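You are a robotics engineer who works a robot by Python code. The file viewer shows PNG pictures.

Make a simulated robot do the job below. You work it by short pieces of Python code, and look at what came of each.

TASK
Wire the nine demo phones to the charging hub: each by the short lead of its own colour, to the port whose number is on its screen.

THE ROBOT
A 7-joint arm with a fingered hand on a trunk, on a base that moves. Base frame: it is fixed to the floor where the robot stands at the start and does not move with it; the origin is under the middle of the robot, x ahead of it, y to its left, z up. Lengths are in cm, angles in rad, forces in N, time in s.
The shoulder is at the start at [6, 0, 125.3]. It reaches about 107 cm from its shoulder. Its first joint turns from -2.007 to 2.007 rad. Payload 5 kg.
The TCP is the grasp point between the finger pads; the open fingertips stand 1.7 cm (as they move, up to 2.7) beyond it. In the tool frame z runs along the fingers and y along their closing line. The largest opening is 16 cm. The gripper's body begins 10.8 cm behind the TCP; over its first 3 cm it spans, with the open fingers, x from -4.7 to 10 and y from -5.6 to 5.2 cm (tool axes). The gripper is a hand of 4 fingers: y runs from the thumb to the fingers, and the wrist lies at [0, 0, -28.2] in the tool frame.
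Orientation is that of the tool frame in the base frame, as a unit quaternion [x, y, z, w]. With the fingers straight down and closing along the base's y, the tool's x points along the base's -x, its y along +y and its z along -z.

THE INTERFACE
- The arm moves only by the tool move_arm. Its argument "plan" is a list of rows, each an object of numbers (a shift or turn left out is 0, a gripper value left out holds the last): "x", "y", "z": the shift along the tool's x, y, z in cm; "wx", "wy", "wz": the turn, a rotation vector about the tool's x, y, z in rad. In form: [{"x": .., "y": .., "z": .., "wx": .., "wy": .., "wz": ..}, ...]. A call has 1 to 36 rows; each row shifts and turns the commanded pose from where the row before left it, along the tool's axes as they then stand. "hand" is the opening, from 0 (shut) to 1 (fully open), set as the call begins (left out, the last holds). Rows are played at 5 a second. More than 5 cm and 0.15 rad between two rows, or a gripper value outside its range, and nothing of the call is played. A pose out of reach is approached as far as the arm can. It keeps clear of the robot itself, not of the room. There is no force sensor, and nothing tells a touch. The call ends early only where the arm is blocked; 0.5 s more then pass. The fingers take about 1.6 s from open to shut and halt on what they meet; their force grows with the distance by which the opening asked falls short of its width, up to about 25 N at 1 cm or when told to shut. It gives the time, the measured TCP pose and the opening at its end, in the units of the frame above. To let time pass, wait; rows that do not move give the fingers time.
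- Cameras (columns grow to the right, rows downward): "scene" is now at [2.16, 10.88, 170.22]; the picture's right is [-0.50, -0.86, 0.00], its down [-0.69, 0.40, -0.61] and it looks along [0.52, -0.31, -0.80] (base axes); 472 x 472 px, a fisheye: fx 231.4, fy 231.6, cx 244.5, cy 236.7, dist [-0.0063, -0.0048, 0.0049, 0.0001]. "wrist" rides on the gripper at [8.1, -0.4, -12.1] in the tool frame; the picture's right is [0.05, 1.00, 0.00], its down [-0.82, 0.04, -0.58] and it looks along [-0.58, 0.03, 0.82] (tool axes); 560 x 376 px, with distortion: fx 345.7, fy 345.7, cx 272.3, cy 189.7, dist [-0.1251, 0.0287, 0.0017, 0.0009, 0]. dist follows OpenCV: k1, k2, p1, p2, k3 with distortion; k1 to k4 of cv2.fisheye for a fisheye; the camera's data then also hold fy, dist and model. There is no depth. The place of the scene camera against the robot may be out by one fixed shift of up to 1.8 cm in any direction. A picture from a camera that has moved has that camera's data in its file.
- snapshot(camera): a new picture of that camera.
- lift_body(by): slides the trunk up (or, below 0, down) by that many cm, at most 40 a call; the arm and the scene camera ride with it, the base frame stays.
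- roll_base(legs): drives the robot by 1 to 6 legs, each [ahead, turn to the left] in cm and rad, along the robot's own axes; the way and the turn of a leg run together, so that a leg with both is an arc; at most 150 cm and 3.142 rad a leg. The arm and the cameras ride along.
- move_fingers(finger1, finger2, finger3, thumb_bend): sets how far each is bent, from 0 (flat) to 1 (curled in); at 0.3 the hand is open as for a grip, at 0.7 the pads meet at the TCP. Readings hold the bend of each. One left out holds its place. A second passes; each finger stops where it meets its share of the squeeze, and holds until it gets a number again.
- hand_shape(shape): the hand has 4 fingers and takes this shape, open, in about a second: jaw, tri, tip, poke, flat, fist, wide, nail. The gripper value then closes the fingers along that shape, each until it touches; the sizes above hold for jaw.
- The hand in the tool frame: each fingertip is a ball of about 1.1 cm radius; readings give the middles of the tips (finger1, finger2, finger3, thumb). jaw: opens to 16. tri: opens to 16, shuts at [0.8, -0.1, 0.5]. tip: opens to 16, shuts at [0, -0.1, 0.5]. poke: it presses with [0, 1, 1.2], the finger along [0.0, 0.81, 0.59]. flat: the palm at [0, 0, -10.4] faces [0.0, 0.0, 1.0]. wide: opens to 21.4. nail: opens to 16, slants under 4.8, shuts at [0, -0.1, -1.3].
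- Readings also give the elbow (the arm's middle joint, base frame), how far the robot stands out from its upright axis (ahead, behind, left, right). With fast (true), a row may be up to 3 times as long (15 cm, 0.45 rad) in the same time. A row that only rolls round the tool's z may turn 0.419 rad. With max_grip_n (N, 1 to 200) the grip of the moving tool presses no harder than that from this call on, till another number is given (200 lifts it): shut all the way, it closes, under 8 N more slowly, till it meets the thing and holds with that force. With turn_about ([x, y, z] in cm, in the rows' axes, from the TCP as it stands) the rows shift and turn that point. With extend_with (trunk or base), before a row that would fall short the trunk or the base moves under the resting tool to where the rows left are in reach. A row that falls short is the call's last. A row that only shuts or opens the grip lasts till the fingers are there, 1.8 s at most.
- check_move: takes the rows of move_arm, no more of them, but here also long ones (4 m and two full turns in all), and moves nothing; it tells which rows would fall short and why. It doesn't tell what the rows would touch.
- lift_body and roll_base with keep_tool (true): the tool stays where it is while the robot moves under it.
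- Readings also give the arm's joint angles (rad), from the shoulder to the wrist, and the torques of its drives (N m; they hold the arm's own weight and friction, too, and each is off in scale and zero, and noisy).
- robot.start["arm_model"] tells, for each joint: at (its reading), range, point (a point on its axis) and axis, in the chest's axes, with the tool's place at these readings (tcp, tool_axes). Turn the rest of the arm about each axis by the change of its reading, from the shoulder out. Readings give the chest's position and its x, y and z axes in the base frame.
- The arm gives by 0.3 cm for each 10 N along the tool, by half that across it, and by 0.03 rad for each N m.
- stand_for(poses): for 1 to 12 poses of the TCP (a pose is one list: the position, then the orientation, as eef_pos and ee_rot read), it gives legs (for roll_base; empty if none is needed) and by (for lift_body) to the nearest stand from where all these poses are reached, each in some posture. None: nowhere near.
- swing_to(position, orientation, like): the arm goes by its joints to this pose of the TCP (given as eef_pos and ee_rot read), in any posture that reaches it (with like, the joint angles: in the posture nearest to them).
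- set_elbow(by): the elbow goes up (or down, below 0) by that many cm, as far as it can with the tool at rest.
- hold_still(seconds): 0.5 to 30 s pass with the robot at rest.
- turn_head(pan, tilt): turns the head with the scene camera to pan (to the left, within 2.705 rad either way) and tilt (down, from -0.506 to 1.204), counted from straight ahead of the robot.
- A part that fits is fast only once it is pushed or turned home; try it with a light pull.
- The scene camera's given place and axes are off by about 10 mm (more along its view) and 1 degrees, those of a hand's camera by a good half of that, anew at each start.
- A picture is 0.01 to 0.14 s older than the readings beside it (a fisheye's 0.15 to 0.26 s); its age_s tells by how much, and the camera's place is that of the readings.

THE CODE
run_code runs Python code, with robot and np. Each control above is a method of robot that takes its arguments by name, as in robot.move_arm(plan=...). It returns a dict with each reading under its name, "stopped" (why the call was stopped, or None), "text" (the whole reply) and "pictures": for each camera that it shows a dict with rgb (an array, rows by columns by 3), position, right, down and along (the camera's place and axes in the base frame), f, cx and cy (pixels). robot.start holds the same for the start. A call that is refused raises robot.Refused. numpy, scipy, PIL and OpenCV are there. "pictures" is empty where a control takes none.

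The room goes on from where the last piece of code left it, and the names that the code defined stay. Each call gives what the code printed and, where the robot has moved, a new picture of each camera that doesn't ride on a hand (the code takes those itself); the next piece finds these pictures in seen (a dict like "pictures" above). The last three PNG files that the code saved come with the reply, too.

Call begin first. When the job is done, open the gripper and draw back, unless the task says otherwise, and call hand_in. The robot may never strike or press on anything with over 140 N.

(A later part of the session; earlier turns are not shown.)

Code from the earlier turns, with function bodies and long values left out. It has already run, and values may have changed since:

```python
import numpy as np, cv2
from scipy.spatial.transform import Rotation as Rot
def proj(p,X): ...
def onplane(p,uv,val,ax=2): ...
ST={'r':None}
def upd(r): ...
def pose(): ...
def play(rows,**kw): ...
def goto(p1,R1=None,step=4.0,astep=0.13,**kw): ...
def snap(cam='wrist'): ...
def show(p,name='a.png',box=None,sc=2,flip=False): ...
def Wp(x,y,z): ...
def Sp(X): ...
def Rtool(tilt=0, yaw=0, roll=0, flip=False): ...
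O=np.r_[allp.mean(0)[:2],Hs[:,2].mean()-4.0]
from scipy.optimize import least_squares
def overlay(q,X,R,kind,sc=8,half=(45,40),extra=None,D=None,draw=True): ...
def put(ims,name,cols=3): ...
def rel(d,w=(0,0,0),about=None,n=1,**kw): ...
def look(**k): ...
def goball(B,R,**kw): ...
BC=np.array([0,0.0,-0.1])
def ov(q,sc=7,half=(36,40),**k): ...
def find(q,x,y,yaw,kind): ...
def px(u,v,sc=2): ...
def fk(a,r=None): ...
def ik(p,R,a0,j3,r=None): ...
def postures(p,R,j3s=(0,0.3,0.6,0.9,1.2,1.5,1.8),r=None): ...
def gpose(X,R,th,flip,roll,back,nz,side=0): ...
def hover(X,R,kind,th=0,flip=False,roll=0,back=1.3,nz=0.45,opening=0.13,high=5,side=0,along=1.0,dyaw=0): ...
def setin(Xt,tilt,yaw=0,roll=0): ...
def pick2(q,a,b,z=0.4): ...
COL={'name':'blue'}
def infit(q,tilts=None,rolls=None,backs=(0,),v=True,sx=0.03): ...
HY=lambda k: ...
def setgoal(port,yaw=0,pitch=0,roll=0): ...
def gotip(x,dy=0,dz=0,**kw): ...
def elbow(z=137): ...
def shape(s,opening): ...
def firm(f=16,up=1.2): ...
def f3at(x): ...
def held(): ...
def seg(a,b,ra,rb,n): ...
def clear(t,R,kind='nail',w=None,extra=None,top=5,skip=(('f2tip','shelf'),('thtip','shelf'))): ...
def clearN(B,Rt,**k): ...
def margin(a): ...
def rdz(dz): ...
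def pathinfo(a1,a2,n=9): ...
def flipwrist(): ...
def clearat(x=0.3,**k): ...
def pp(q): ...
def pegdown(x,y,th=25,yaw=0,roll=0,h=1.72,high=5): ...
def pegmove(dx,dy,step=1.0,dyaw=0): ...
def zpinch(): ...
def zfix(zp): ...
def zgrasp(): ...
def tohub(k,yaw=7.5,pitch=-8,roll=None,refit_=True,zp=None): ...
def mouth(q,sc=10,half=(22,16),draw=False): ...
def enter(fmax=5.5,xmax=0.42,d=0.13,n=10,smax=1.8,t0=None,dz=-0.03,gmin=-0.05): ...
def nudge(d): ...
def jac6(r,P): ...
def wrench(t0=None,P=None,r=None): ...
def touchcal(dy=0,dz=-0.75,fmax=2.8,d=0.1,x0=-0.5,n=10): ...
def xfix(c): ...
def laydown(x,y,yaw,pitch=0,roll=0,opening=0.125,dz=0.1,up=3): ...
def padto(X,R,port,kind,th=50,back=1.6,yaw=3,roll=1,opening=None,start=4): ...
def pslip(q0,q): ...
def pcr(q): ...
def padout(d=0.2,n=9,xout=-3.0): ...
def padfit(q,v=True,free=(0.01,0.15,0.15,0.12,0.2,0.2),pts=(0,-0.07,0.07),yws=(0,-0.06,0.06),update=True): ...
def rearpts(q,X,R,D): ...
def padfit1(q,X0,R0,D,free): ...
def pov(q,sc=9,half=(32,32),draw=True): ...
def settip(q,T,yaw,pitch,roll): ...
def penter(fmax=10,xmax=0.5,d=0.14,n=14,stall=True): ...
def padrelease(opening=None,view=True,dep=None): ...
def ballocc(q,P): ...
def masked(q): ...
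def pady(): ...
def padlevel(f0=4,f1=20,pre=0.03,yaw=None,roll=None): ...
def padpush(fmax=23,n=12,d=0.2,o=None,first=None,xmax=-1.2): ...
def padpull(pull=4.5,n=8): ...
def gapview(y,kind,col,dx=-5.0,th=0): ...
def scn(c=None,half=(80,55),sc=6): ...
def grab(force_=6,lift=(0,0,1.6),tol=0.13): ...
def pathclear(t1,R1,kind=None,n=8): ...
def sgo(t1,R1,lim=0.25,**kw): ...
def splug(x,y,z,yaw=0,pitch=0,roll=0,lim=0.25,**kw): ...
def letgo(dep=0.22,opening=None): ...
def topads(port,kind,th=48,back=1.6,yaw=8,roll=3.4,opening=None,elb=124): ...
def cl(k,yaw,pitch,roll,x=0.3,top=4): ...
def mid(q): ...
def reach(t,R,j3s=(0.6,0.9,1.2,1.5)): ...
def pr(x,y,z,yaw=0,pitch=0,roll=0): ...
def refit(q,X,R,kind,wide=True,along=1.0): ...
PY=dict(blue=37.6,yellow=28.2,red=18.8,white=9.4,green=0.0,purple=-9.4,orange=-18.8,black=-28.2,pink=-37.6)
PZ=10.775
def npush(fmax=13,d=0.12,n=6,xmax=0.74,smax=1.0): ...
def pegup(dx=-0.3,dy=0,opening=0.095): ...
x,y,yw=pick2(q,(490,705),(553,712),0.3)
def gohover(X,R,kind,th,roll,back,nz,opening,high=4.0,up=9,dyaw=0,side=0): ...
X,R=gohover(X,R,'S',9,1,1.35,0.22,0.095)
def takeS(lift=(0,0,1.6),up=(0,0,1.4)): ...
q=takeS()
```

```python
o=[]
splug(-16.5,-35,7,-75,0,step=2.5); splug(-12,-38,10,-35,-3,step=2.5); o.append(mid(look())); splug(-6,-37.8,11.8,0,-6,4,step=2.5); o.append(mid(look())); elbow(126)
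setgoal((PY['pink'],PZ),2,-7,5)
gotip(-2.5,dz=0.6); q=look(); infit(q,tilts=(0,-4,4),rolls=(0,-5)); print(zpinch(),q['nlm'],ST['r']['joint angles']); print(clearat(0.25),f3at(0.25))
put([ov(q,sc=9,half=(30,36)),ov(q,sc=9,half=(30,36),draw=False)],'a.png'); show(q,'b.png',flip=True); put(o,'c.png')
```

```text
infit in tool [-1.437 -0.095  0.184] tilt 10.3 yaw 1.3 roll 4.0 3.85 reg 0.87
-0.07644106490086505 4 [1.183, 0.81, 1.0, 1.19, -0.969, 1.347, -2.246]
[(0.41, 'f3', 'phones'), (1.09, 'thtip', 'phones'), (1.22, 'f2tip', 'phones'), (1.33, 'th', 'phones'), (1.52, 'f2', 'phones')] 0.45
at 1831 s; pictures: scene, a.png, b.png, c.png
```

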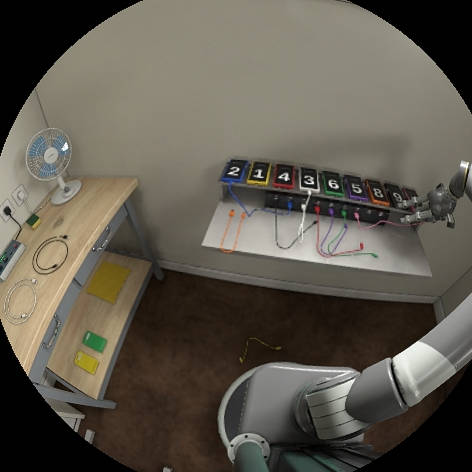

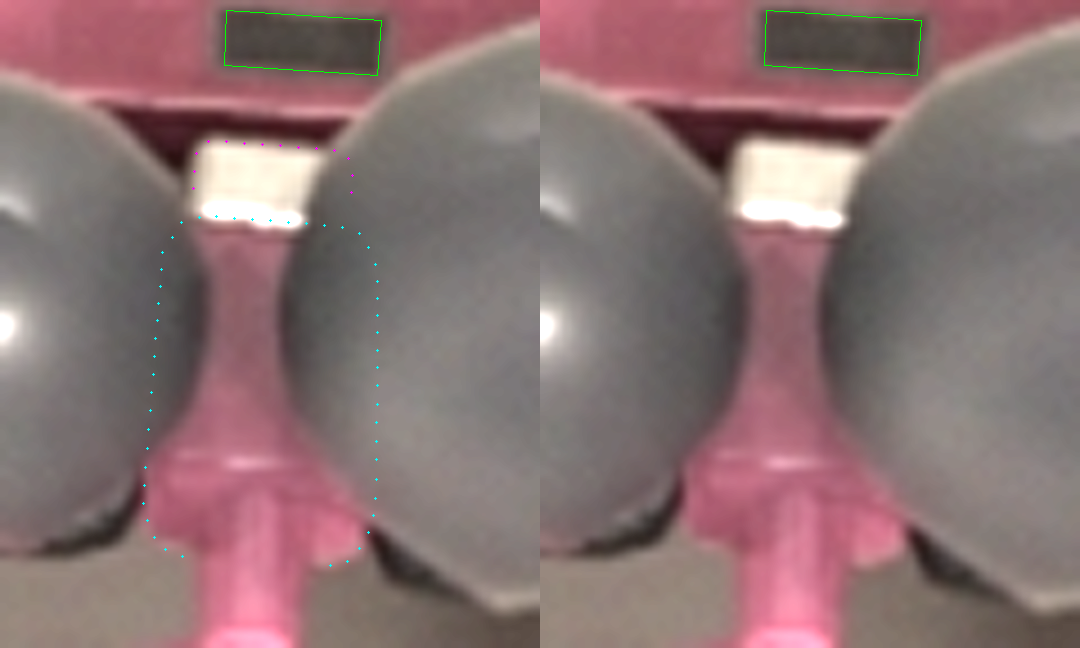

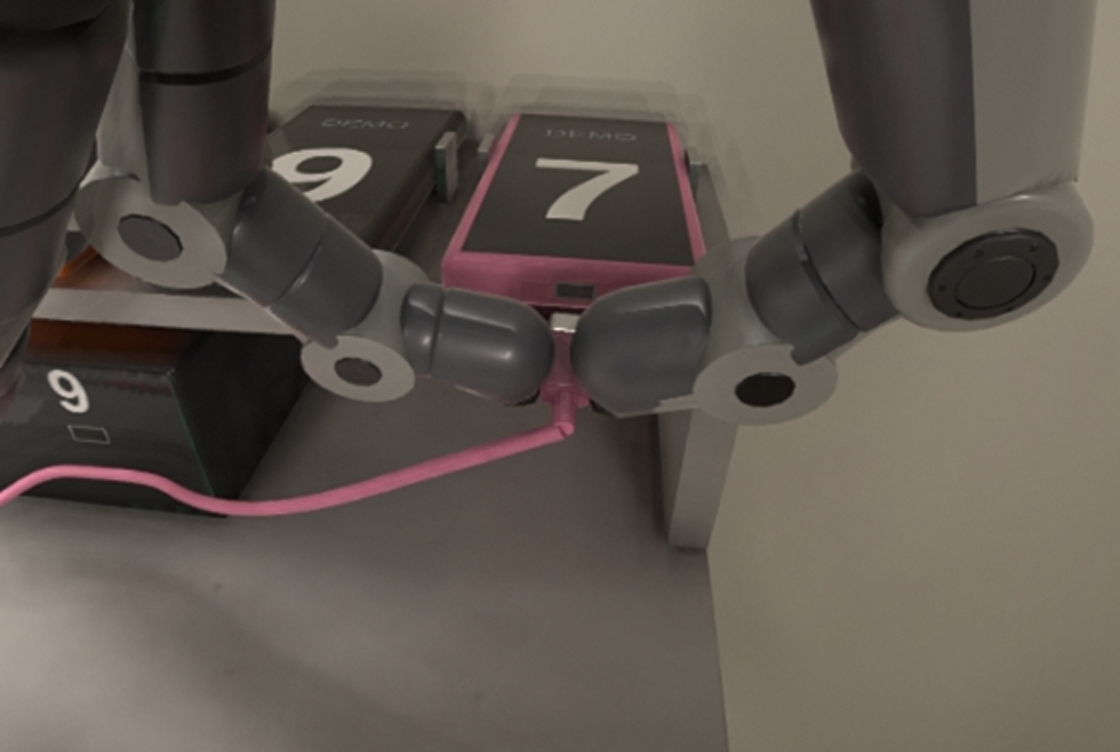

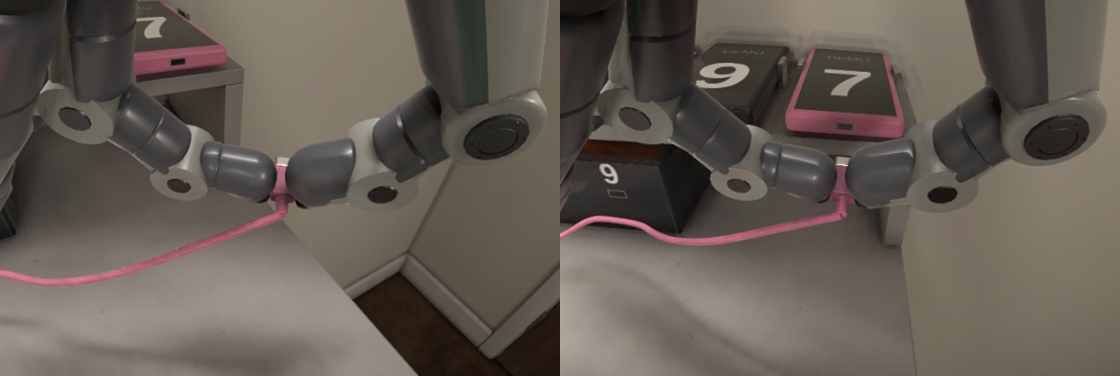

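```python
im=scn(Wp(-6,-22,4),(45,30),10); put([im],'a.png')
p=snap('scene')
# hump in the wrist picture
for z in (2,3,4,5,6,7): print(z,Sp(onplane(q,px(85,470),O[2]+z)[0]),Sp(onplane(q,px(255,508),O[2]+z)[0]),proj(p,onplane(q,px(85,470),O[2]+z))[0].round(1))
print(proj(p,[Wp(0,HY(9),4),Wp(0,HY(8),4),Wp(-6,-22,4)]).round(1))
```

```text
2 [  0.135 -19.702   2.   ] [ -0.831 -26.923   2.   ] [367.3 216.7]
3 [ -0.784 -20.73    3.   ] [ -1.697 -27.547   3.   ] [370.8 216.9]
4 [ -1.704 -21.759   4.   ] [ -2.562 -28.171   4.   ] [374.4 217.1]
5 [ -2.623 -22.787   5.   ] [ -3.428 -28.796   5.   ] [378.1 217.2]
6 [ -3.543 -23.815   6.   ] [ -4.293 -29.42    6.   ] [381.8 217.4]
7 [ -4.462 -24.844   7.   ] [ -5.159 -30.044   7.   ] [385.6 217.6]
[[371.4 213.8]
 [359.9 211.8]
 [377.3 224.9]]
at 1831 s; pictures: a.png
```

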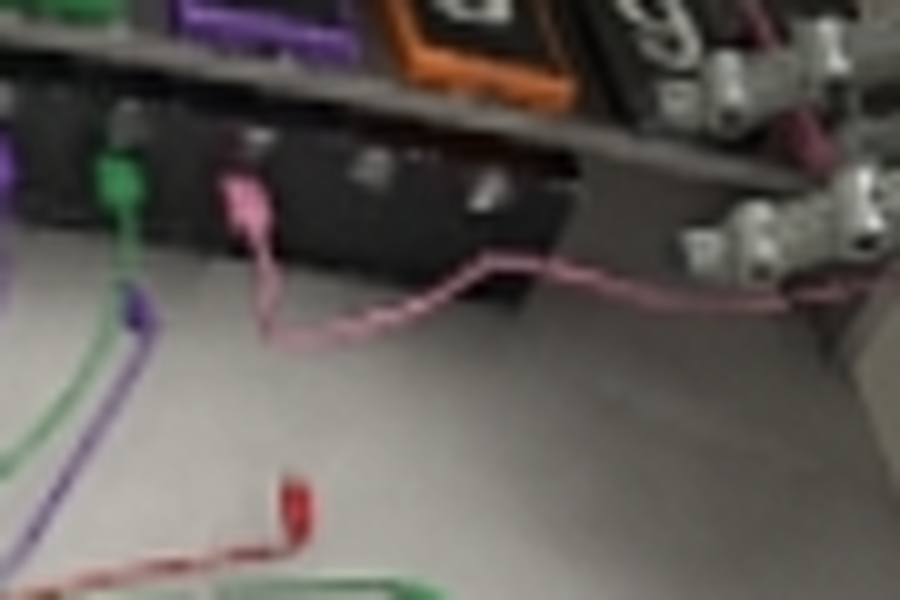

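```python
splug(-9,-37,9,-5,-3,5,step=2.5); splug(-16.5,-35,4,-15,0,5.5,step=2.5)
t,R_=pr(-16.5,-35,0.45,-15,1,5.5); print(clear(t,R_,'nail',0.3,top=3))
X,R=laydown(-16.5,-35,-15,pitch=1,roll=5.5,opening=0.095,dz=0.12,up=3)
rel((0,0,5),n=2); q=look(); show(q,'b.png',flip=True); put([scn(Wp(-10,-22,3),(45,30),10)],'a.png')
```

```text
[(0.62, 'f1', 'shelf'), (1.1, 'th', 'shelf'), (1.33, 'f2', 'shelf')]
 lay 0 pos [-16.68  -34.982   0.28 ] yaw -14.9 pitch(down+) 1.1 roll 5.7 [-1.   0.4 -0.3]
at 1837 s; pictures: scene, b.png, a.png
```

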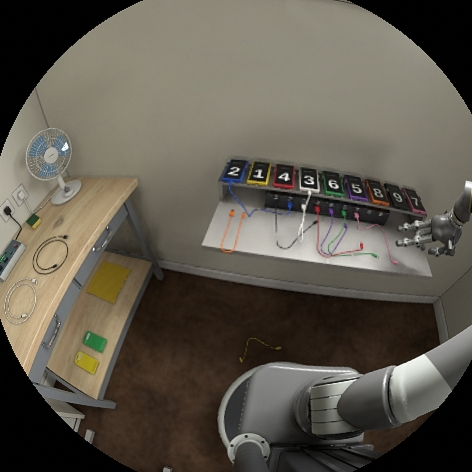

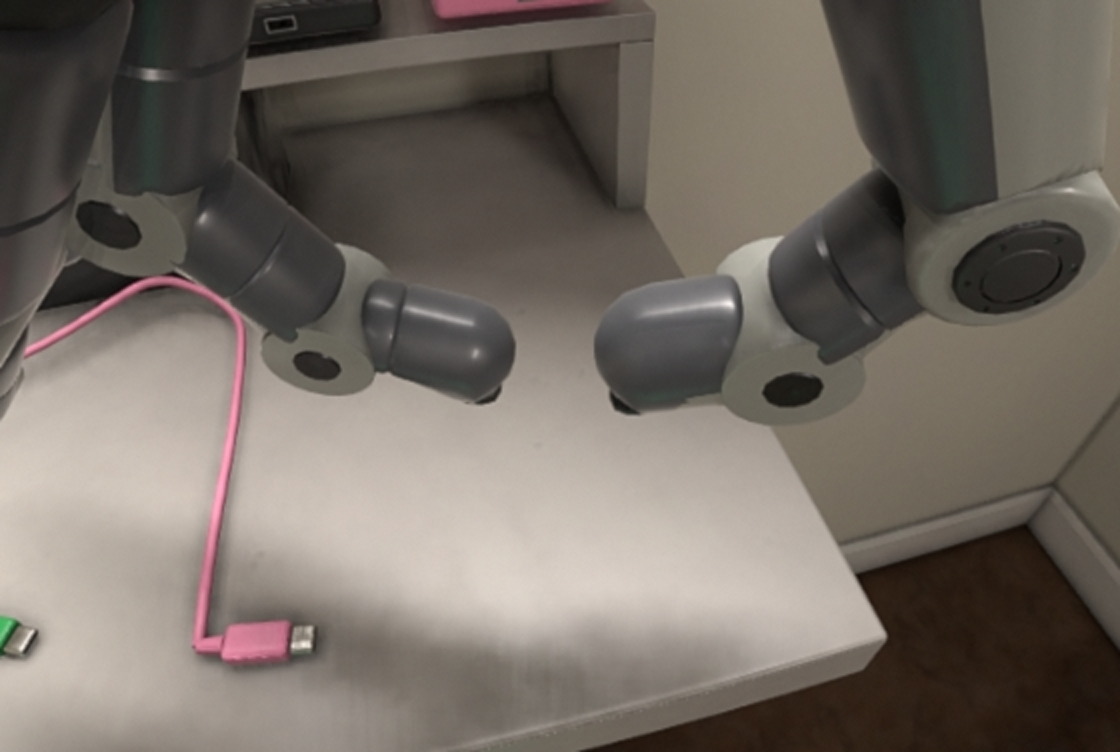

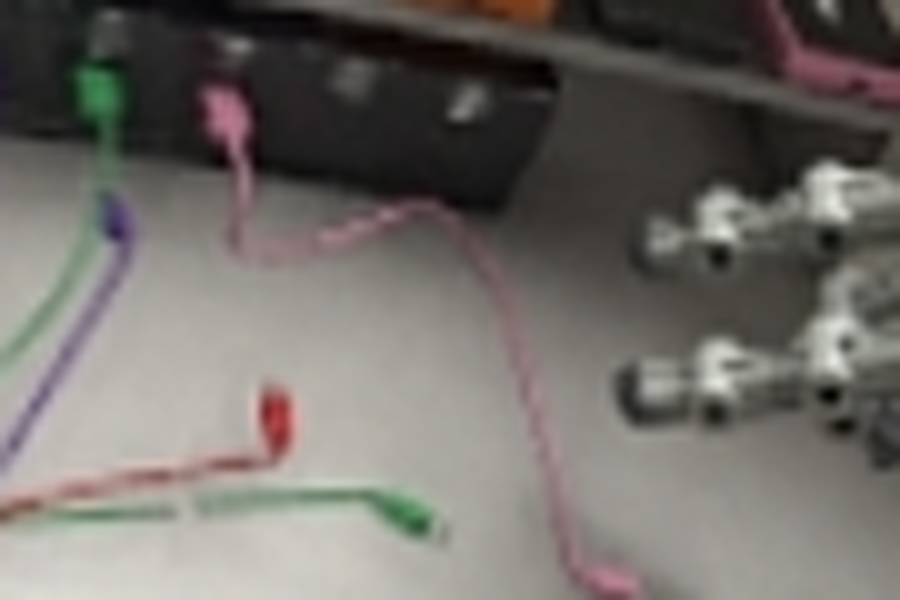

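```python
COL['name']='orange'; play([{}],hand=0.115)
goto(Wp(-18,-20,20),Rtool(np.radians(10),0,0)); goto(Wp(-18,22,22),Rtool(np.radians(10),0,0))
goball(Wp(-12,36.2,6),Rtool(np.radians(14),0,np.radians(0.8))); q=look(); print(q['nlm'],ST['r']['joint angles'])
X,R=find(q,-4.8,36.2,0,'B'); ST['G']=dict(kind='B'); B,Rt=gpose(X,R,15,False,0.8,1.65,0.52)
print([clearN(B+[0,0,h],Rt,top=4) for h in (0,2)])
put([overlay(q,X,R,'B',5,(70,50))],'a.png'); show(q,'b.png',flip=True)
for a in [(-14,33,22,0,-20),(-16,28,34,0,-32),(-18,22,46,0,-38),(-20,10,50,0,-38)]:
    ST['G']=dict(kind='B'); setin([-1.6,-0.1,0.5],14,0,0); print(a,reach(*pr(*a)))
```

```text
goto err [-4.81 -8.24  9.91] 0.039
5 [1.944, -0.314, 2.292, 1.623, -0.192, 1.318, -1.587]
found pos [-5.102 36.298  0.442] yaw 3.6 pitch(down+) 3.6 roll 0.2 8.05
[[(1.11, 'th', 'shelf'), (1.28, 'f2', 'shelf'), (3.17, 'palm', 'Pblue'), (3.42, 'f3', 'Pblue')], [(3.11, 'th', 'shelf'), (3.28, 'f2', 'shelf'), (3.93, 'f3', 'Pblue'), (4.31, 'palm', 'Pblue')]]
(-14, 33, 22, 0, -20) (0.56, array([ 0.31,  0.24,  1.2 ,  1.74, -1.13,  1.21, -0.72]))
(-16, 28, 34, 0, -32) (0.17, array([-0.06, -0.15,  0.6 ,  1.78, -0.81,  1.05, -0.94]))
(-18, 22, 46, 0, -38) (-0.03, array([ 0.18, -0.35,  0.6 ,  1.67, -0.54,  1.11, -1.32]))
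(-20, 10, 50, 0, -38) None
at 1843 s; pictures: scene, a.png, b.png
```

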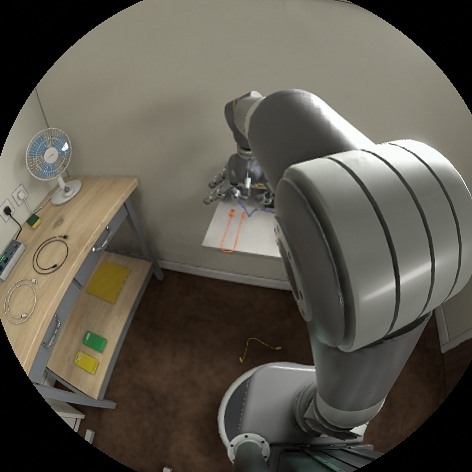

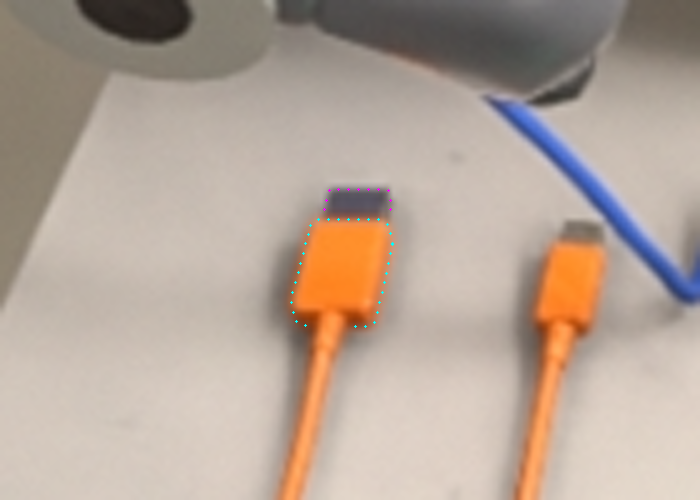

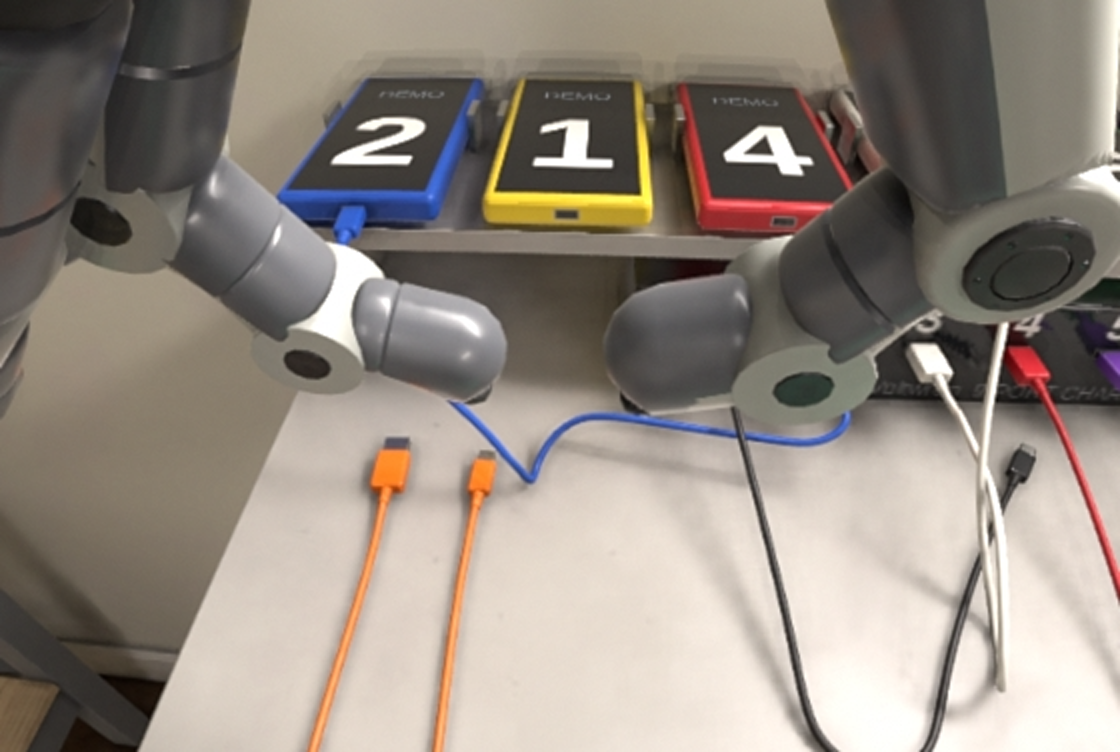

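```python
print(ST['r']['elbow'],Sp(pose()[0]))
upd(robot.set_elbow(by=-10.0)); print(ST['r']['joint angles'],ST['r']['elbow'],ST['r']['stopped'])
print(ST['r']['text'][:400])
```

```text
[25.3, 2.35, 134.73] [-15.76   27.441  15.811]
[1.944, -0.316, 2.292, 1.623, -0.192, 1.319, -1.587] [25.43, 2.46, 134.44] None
clock: 1843.0
eef_pos: [69.02, 11.02, 100.81]
ee_rot: [0.061, 0.993, -0.003, 0.102]
gripper_width: 1.81
shape: nail
bend: [0.02, 0.71, 0.02, 0.56]
fingertips: [[2.94, 12.19, -1.27], [0.0, 1.98, -1.06], [-3.03, 12.53, -1.48], [0.0, -2.22, -1.4]]
joint angles: [1.944, -0.316, 2.292, 1.623, -0.192, 1.319, -1.587]
joint torques: [0.59, 17.21, -4.94, -12.5, 0.12, -0.3, -0.18]
elbow: [25.43, 2.46, 134.4
at 1843 s; pictures: scene
```

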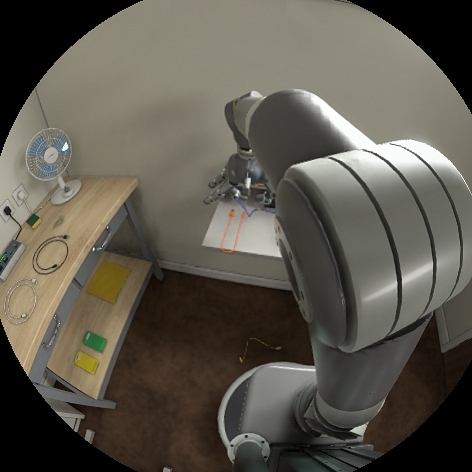

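```python
goto(Wp(-17,18,21),Rtool(np.radians(8),0,0)); print(ST['r']['joint angles'],ST['r']['elbow'])
upd(robot.set_elbow(by=-10.0)); print(ST['r']['joint angles'],ST['r']['elbow'],ST['r']['stopped'])
p,R_=pose(); postures(p,R_,j3s=(2.1,1.9,1.7,1.5,1.3))
```

```text
[1.85, -0.218, 2.026, 1.627, -0.264, 1.513, -1.831] [23.2, -0.92, 136.05]
[1.749, -0.305, 1.847, 1.62, -0.169, 1.552, -1.934] [23.36, 2.51, 135.13] None
2.1 [ 1.91 -0.2   2.1   1.62 -0.29  1.52 -1.82] ok 0.0 elbow [ 23.  -1. 136.]
1.9 [ 1.77 -0.27  1.9   1.62 -0.2   1.54 -1.9 ] ok 0.0 elbow [ 23.   1. 136.]
1.7 [ 1.69 -0.4   1.7   1.62 -0.07  1.59 -2.04] NO 0.0 elbow [ 23.   5. 134.]
1.5 [ 1.67 -0.6   1.5   1.62  0.1   1.72 -2.27] NO 0.0 elbow [ 24.  11. 131.]
1.3 [ 1.74 -0.86  1.3   1.62  0.24  1.97 -2.58] NO 0.0 elbow [ 28.  18. 125.]
at 1845 s; pictures: scene
```

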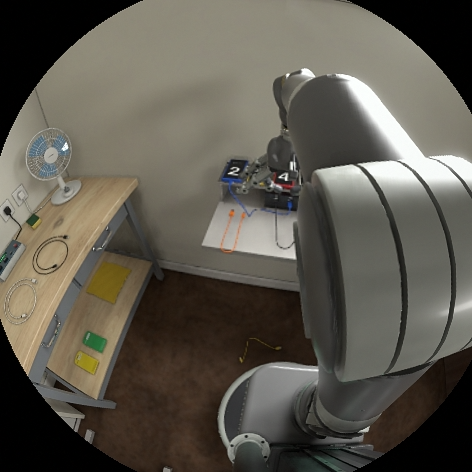

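```python
a=np.array(ST['r']['joint angles']); tgt=Wp(-20,18,24); Rt=Rtool(np.radians(12),0,0)
for j3 in (1.5,1.3):
    b,e=ik(tgt,Rt,np.array([0.6,0.7,1.4,1.6,-1.2,1.6,-1.3]),j3); print(b.round(2),e,fk(b)[2][3].round(0))
    for s in np.linspace(0,1,7):
        t,Q,P=fk(a+(b-a)*s); print('  ',Sp(t).round(1),'elbow',P[3].round(0),'clear',clear(t,Q,top=1)[0])
```

```text
[ 1.2  -0.08  1.5   1.7  -0.42  1.49 -1.68] 0.0018512835999970054 [ 19.  -5. 137.]
   [-17.   18.1  21.1] elbow [ 23.   2. 135.] clear (16.83, 'f3', 'Pblue')
   [-17.7  18.2  22.2] elbow [ 22.   1. 136.] clear (18.05, 'f3', 'Pblue')
   [-18.4  18.2  23.1] elbow [ 21.   0. 136.] clear (19.1, 'f3', 'Pblue')
   [-18.9  18.2  23.7] elbow [ 20.  -1. 137.] clear (19.95, 'f3', 'Pblue')
   [-19.4  18.1  24.1] elbow [ 20.  -2. 137.] clear (20.56, 'f3', 'Pblue')
   [-19.7  18.1  24.2] elbow [ 19.  -4. 137.] clear (20.91, 'f3', 'Pblue')
   [-20.  18.  24.] elbow [ 19.  -5. 137.] clear (21.0, 'f3', 'Pblue')
[ 0.94 -0.02  1.3   1.7  -0.49  1.49 -1.61] 4.917843909879594e-13 [ 20.  -7. 137.]
   [-17.   18.1  21.1] elbow [ 23.   2. 135.] clear (16.83, 'f3', 'Pblue')
   [-17.9  18.3  22.8] elbow [ 22.   1. 136.] clear (18.61, 'f3', 'Pblue')
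   [-18.7  18.3  24. ] elbow [ 20.  -0. 137.] clear (20.06, 'f3', 'Pblue')
   [-19.3  18.2  24.8] elbow [ 19.  -2. 137.] clear (21.09, 'f3', 'Pblue')
   [-19.7  18.1  25. ] elbow [ 19.  -4. 137.] clear (21.6, 'f3', 'Pblue')
   [-19.9  18.   24.8] elbow [ 19.  -6. 137.] clear (21.58, 'f3', 'Pblue')
   [-20.  18.  24.] elbow [ 20.  -7. 137.] clear (21.04, 'f3', 'Pblue')
at 1845 s; pictures: none, as the robot has not moved
```

```python
def ikj(p,R,a0,k,v,r=None):
    def f(a):
        t,Q,_=fk(a,r); return np.r_[(t-p)/20,Rot.from_matrix(R.T@Q).as_rotvec(),a[k]-v]
    s=least_squares(f,a0); return s.x,np.abs(s.fun).max()
def safeswing(tgt,Rt,b,lim=8):
    a=np.array(ST['r']['joint angles']); cs=[]
    for s in np.linspace(0,1,9):
        t,Q,P=fk(a+(b-a)*s); cs.append(clear(t,Q,top=1)[0][0]); print('  ',Sp(t).round(1),'elbow',P[3].round(0),cs[-1])
    if min(cs)>lim and margin(b)>0.05:
        upd(robot.swing_to(position=[float(v) for v in tgt],orientation=[float(v) for v in Rot.from_matrix(Rt).as_quat()],like=[float(v) for v in b])); print(ST['r']['joint angles'],ST['r']['elbow'],Sp(pose()[0]))
b,e=ikj(tgt,Rt,np.array([0.6,0.7,1.4,1.6,-1.2,1.6,-1.3]),1,0.75); print(b.round(2),e)
if e<1e-3: safeswing(tgt,Rt,b)
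```

```text
[ 0.85  0.75  1.93  1.7  -1.53  1.97 -1.15] 2.6518769402628094e-10
   [-17.   18.1  21.1] elbow [ 23.   2. 135.] 16.83
   [-19.8  18.4  23.4] elbow [ 21.  -2. 137.] 20.21
   [-22.   18.1  25.1] elbow [ 20.  -6. 137.] 22.96
   [-23.4  17.5  26.3] elbow [ 20. -11. 137.] 24.88
   [-23.9  16.8  27. ] elbow [ 21. -15. 137.] 25.87
   [-23.7  16.3  27. ] elbow [ 23. -20. 135.] 25.93
   [-22.9  16.3  26.6] elbow [ 26. -23. 134.] 25.08
   [-21.6  16.8  25.5] elbow [ 30. -26. 131.] 23.41
   [-20.  18.  24.] elbow [ 34. -27. 128.] 21.04
[0.869, 0.698, 1.895, 1.686, -1.461, 1.925, -1.159] [32.58, -26.32, 128.91] [-20.082  18.01   24.101]
at 1849 s; pictures: scene
```

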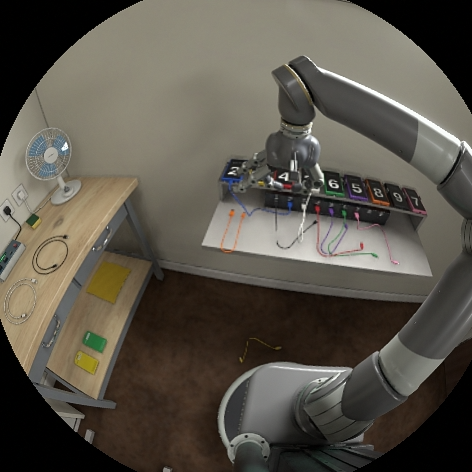

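```python
def ez(): return ST['r']['elbow'][2]-(ST['r']['chest position'][2]-ST['chest0'])-26
def keepelbow(lim=128.5,to=124):
    if ez()>lim: upd(robot.set_elbow(by=float(to-ez())))
def travel(t1,R1,leg=12,step=3.0,check=True):
    p,R=pose(); rv=Rot.from_matrix(R.T@R1).as_rotvec(); n=max(1,int(np.ceil(max(np.linalg.norm(t1-p)/leg,np.linalg.norm(rv)/0.7))))
    for i in range(1,n+1):
        keepelbow(); f=sgo if check else goto; f(p+(t1-p)*i/n,R@Rot.from_rotvec(rv*i/n).as_matrix(),step=step)
        if np.linalg.norm(pose()[0]-(p+(t1-p)*i/n))>1.5: raise RuntimeError('fell short %s'%ST['r']['joint angles'])
print(ez(),ST['r']['chest position'],ST['chest0'])
Rt=Rtool(np.radians(15),np.radians(2),np.radians(0.8))
travel(Wp(-15,36,13),Rt); travel(Wp(-11.5,36.2,3.6),Rt); q=look(); print(q['nlm'],ST['r']['joint angles'])
X,R=find(q,-5.0,36.2,2,'B'); ST['G']=dict(kind='B'); B,Rt=gpose(X,R,15,False,0.8,1.65,0.52)
goball(B+[0,0,2.6],Rt,step=1.5)
X,R=hover(X,R,'B',th=15,roll=0.8,back=1.65,nz=0.52,opening=0.115,high=2.6)
```

```text
103.47 [10.2, -8.3, 98.67] 99.23
0 [0.211, 0.983, 1.393, 1.567, -1.696, 1.587, -0.75]
found pos [-4.864 36.371  0.405] yaw 2.6 pitch(down+) 1.1 roll 0.0 7.69
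far  pos [-5.183 36.288  0.388] yaw 2.7 pitch(down+) 0.7 roll -0.1 8.16
near pos [-4.904 36.255  0.382] yaw 2.5 pitch(down+) 0.8 roll -0.0 7.68
hover lm 0 N [-6.734 36.149  1.453] tq [-25.66, 10.73, -7.08, -0.21, -0.41, -0.17] f2 [1.98, -1.06] th [-2.22, -1.4] idle [12.19, -1.27] [12.53, -1.48] w 1.81
at 1856 s; pictures: scene, a.png, b.png
```

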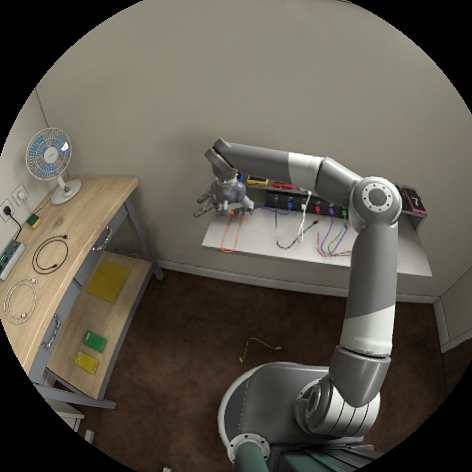

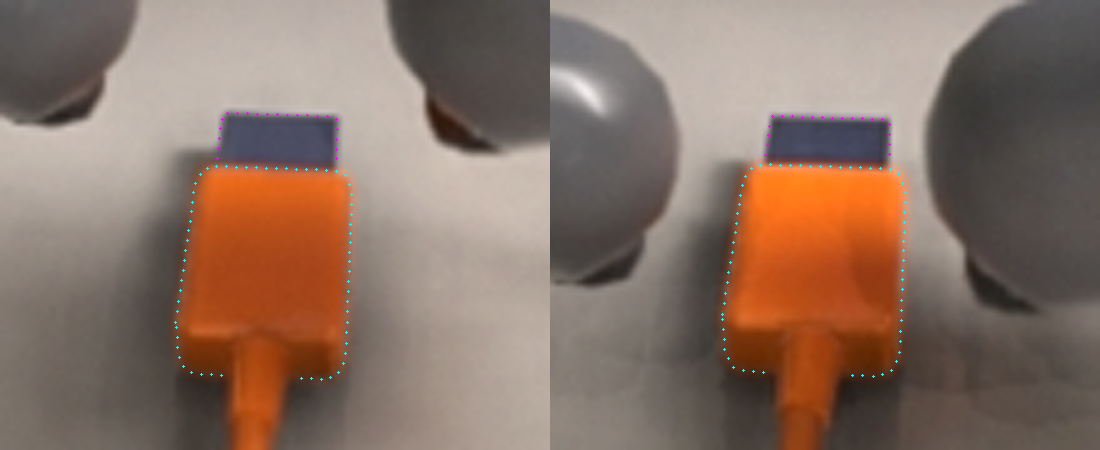

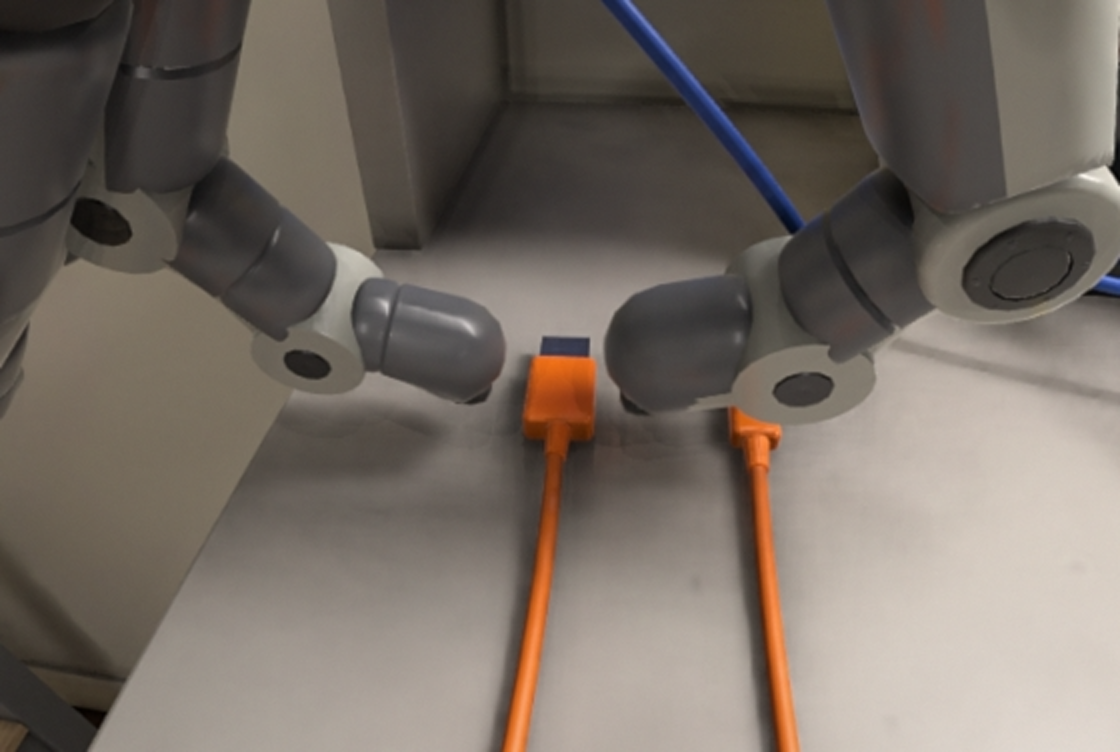

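```python
def ez(): return ST['r']['elbow'][2]-(ST['r']['chest position'][2]-ST['chest0'])
grab(6,lift=(0,0,1.2))
if held():
    rel((-1.5,0,1.8),n=2); q=firm(18,up=0); print('zp',zpinch(),'zgrasp',zgrasp()); put([ov(q),ov(q,draw=False)],'a.png'); show(q,'b.png',flip=True)
```

```text
down lm 0 N [-6.49  36.347  0.625] err(plug axes) [ 0.03 -0.05 -0.1 ] F [ 0.2 -0.1 -0.2]
down lm 0 N [-6.561 36.307  0.477] err(plug axes) [-0.05  0.05  0.04] F [ 0.4  0.4 -1.2]
width 0.67 0.61 held True
  guess in tool [-1.524 -0.065  0.396] tilt 15.2 yaw 0.0 roll -2.0
  infit in tool [-1.501 -0.028  0.453] tilt 15.6 yaw 0.7 roll 1.4 7.3 reg 0.97
  gap 0.65 pos [-6.481 36.306  3.251] yaw 3.4 pitch(down+) 0.5 roll 2.3
zp 0.03294823502438532 zgrasp -0.019302000000066988
at 1864 s; pictures: scene, c.png, a.png, b.png
```

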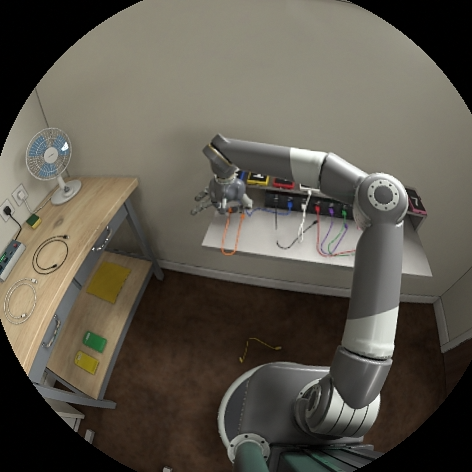

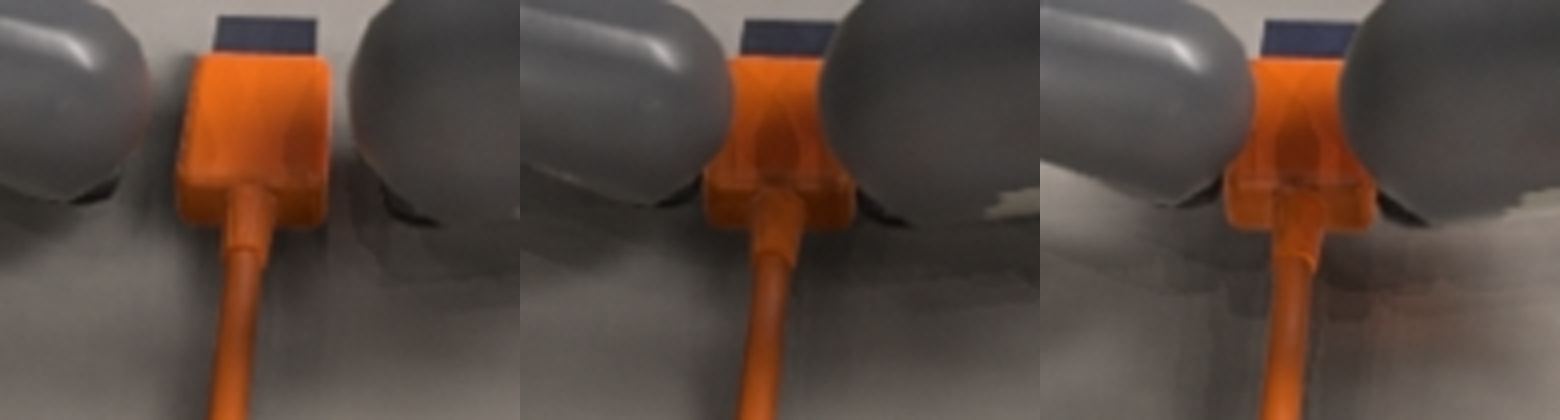

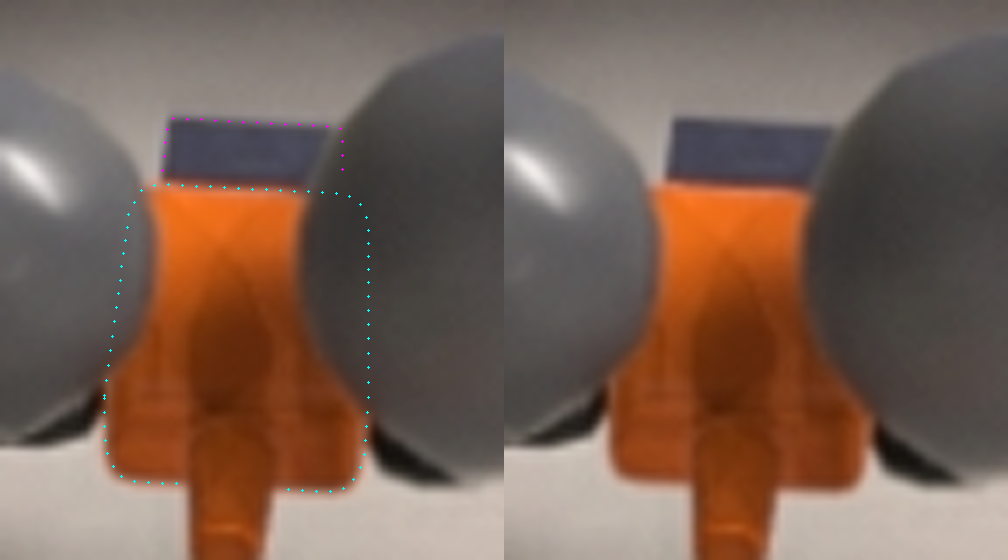

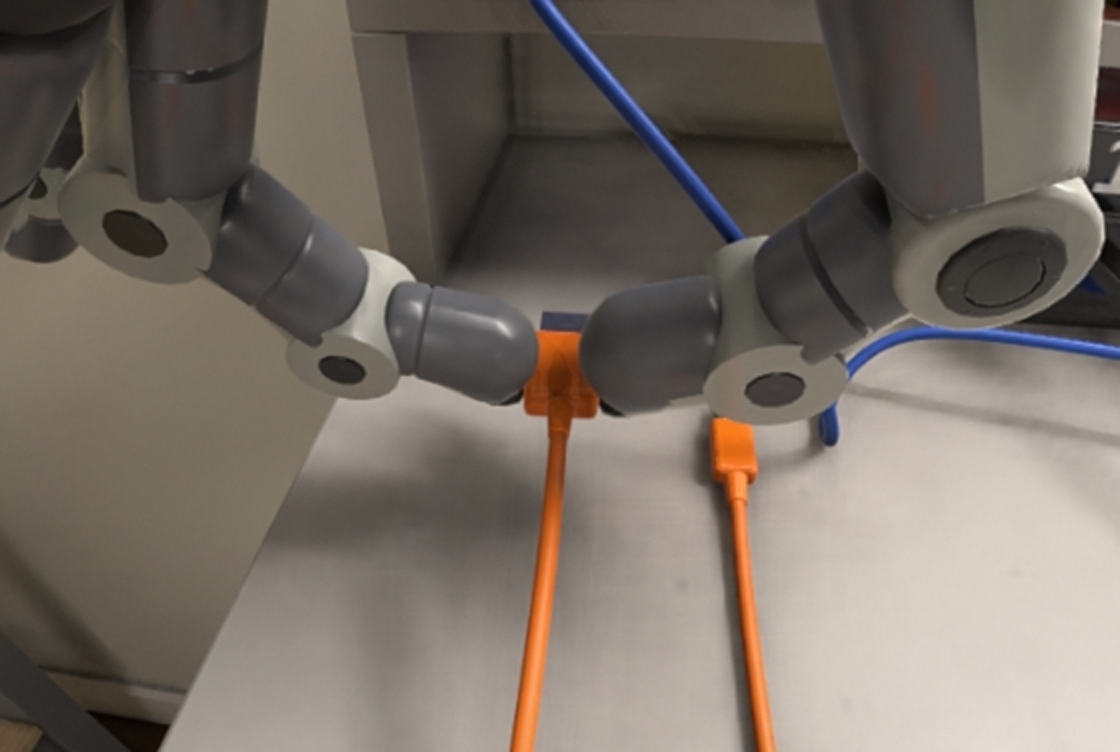

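```python
o=[]
splug(-10,35.5,9,0,-5,step=2.5); splug(-11,34,24,0,-22,step=2.5); keepelbow()
upd(robot.lift_body(by=26.0)); upd(robot.hold_still(seconds=1.5)); print(Sp(pose()[0]),ST['r']['chest position'],ST['r']['joint angles']); o.append(scn(Wp(-12,25,18),(70,70),4))
q=look(); infit(q,tilts=(0,-4),rolls=(0,))
travel(*pr(-9,-4,51,0,-28),leg=10,step=2.0); upd(robot.hold_still(seconds=1)); o.append(scn(Wp(-12,0,18),(70,70),4))
travel(*pr(-4,-28,47,0,-28),leg=10,step=2.0); upd(robot.hold_still(seconds=2)); o.append(scn(Wp(-12,-25,18),(70,70),4)); print(ST['r']['joint angles'])
put(o,'a.png'); q=look(); infit(q,tilts=(0,-4),rolls=(0,))
```

```text
[-12.383  34.047  49.671] [10.1, -8.39, 124.44] [0.305, 0.881, 1.777, 1.632, -2.182, 2.0, -0.815]
  infit in tool [-1.501 -0.028  0.441] tilt 15.4 yaw 0.9 roll 2.0 6.16 reg 0.93
[1.473, 1.415, 2.098, 1.728, -2.094, 1.618, -1.696]
  infit in tool [-1.516 -0.005  0.423] tilt 14.1 yaw 1.4 roll 2.6 3.33 reg 0.84
at 1890 s; pictures: scene, a.png
```

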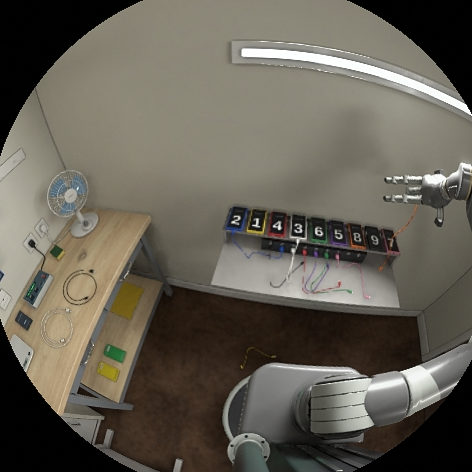

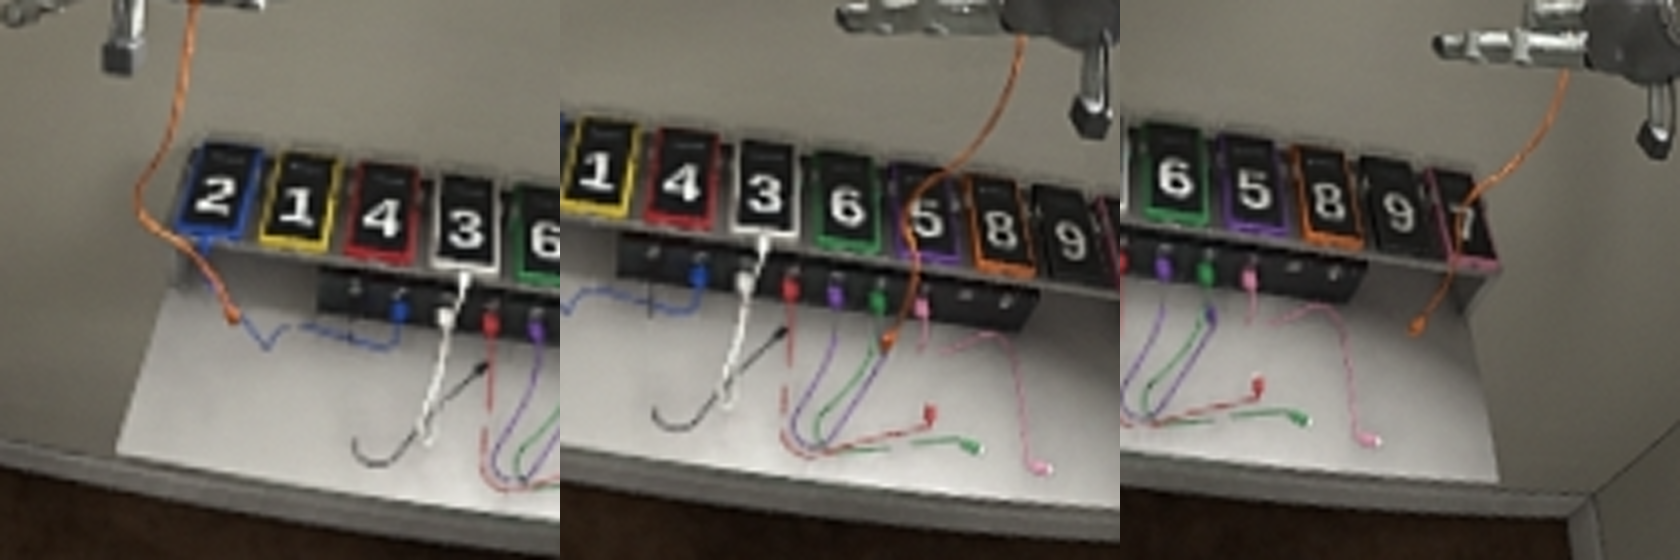

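```python
o=[]
upd(robot.lift_body(by=-11.0)); o.append(scn(Wp(-10,-25,3),(45,36),6))
splug(-7,-27,33,0,-25,step=1.5); o.append(scn(Wp(-10,-25,3),(45,36),6))
splug(-9,-24,29,0,-20,step=1.5); o.append(scn(Wp(-10,-25,3),(45,36),6))
upd(robot.lift_body(by=float(ST['chest0']-ST['r']['chest position'][2]))); o.append(scn(Wp(-10,-25,3),(45,36),6)); print(Sp(pose()[0]))
splug(-7,-17,8,5,-8,step=2); o.append(scn(Wp(-10,-25,3),(45,36),6))
put(o,'a.png'); keepelbow(126); q=look(); print(q['nlm'],ST['r']['joint angles'],ST['r']['chest position']); infit(q,tilts=(0,-3),rolls=(0,)); show(q,'b.png',flip=True)
```

```text
[-10.22  -23.966  13.991]
2 [1.342, 1.365, 1.89, 1.841, -2.08, 1.812, -1.625] [10.07, -8.42, 99.03]
  infit in tool [-1.515 -0.019  0.454] tilt 13.9 yaw 1.0 roll 2.4 5.76 reg 0.89
at 1902 s; pictures: scene, a.png, b.png
```

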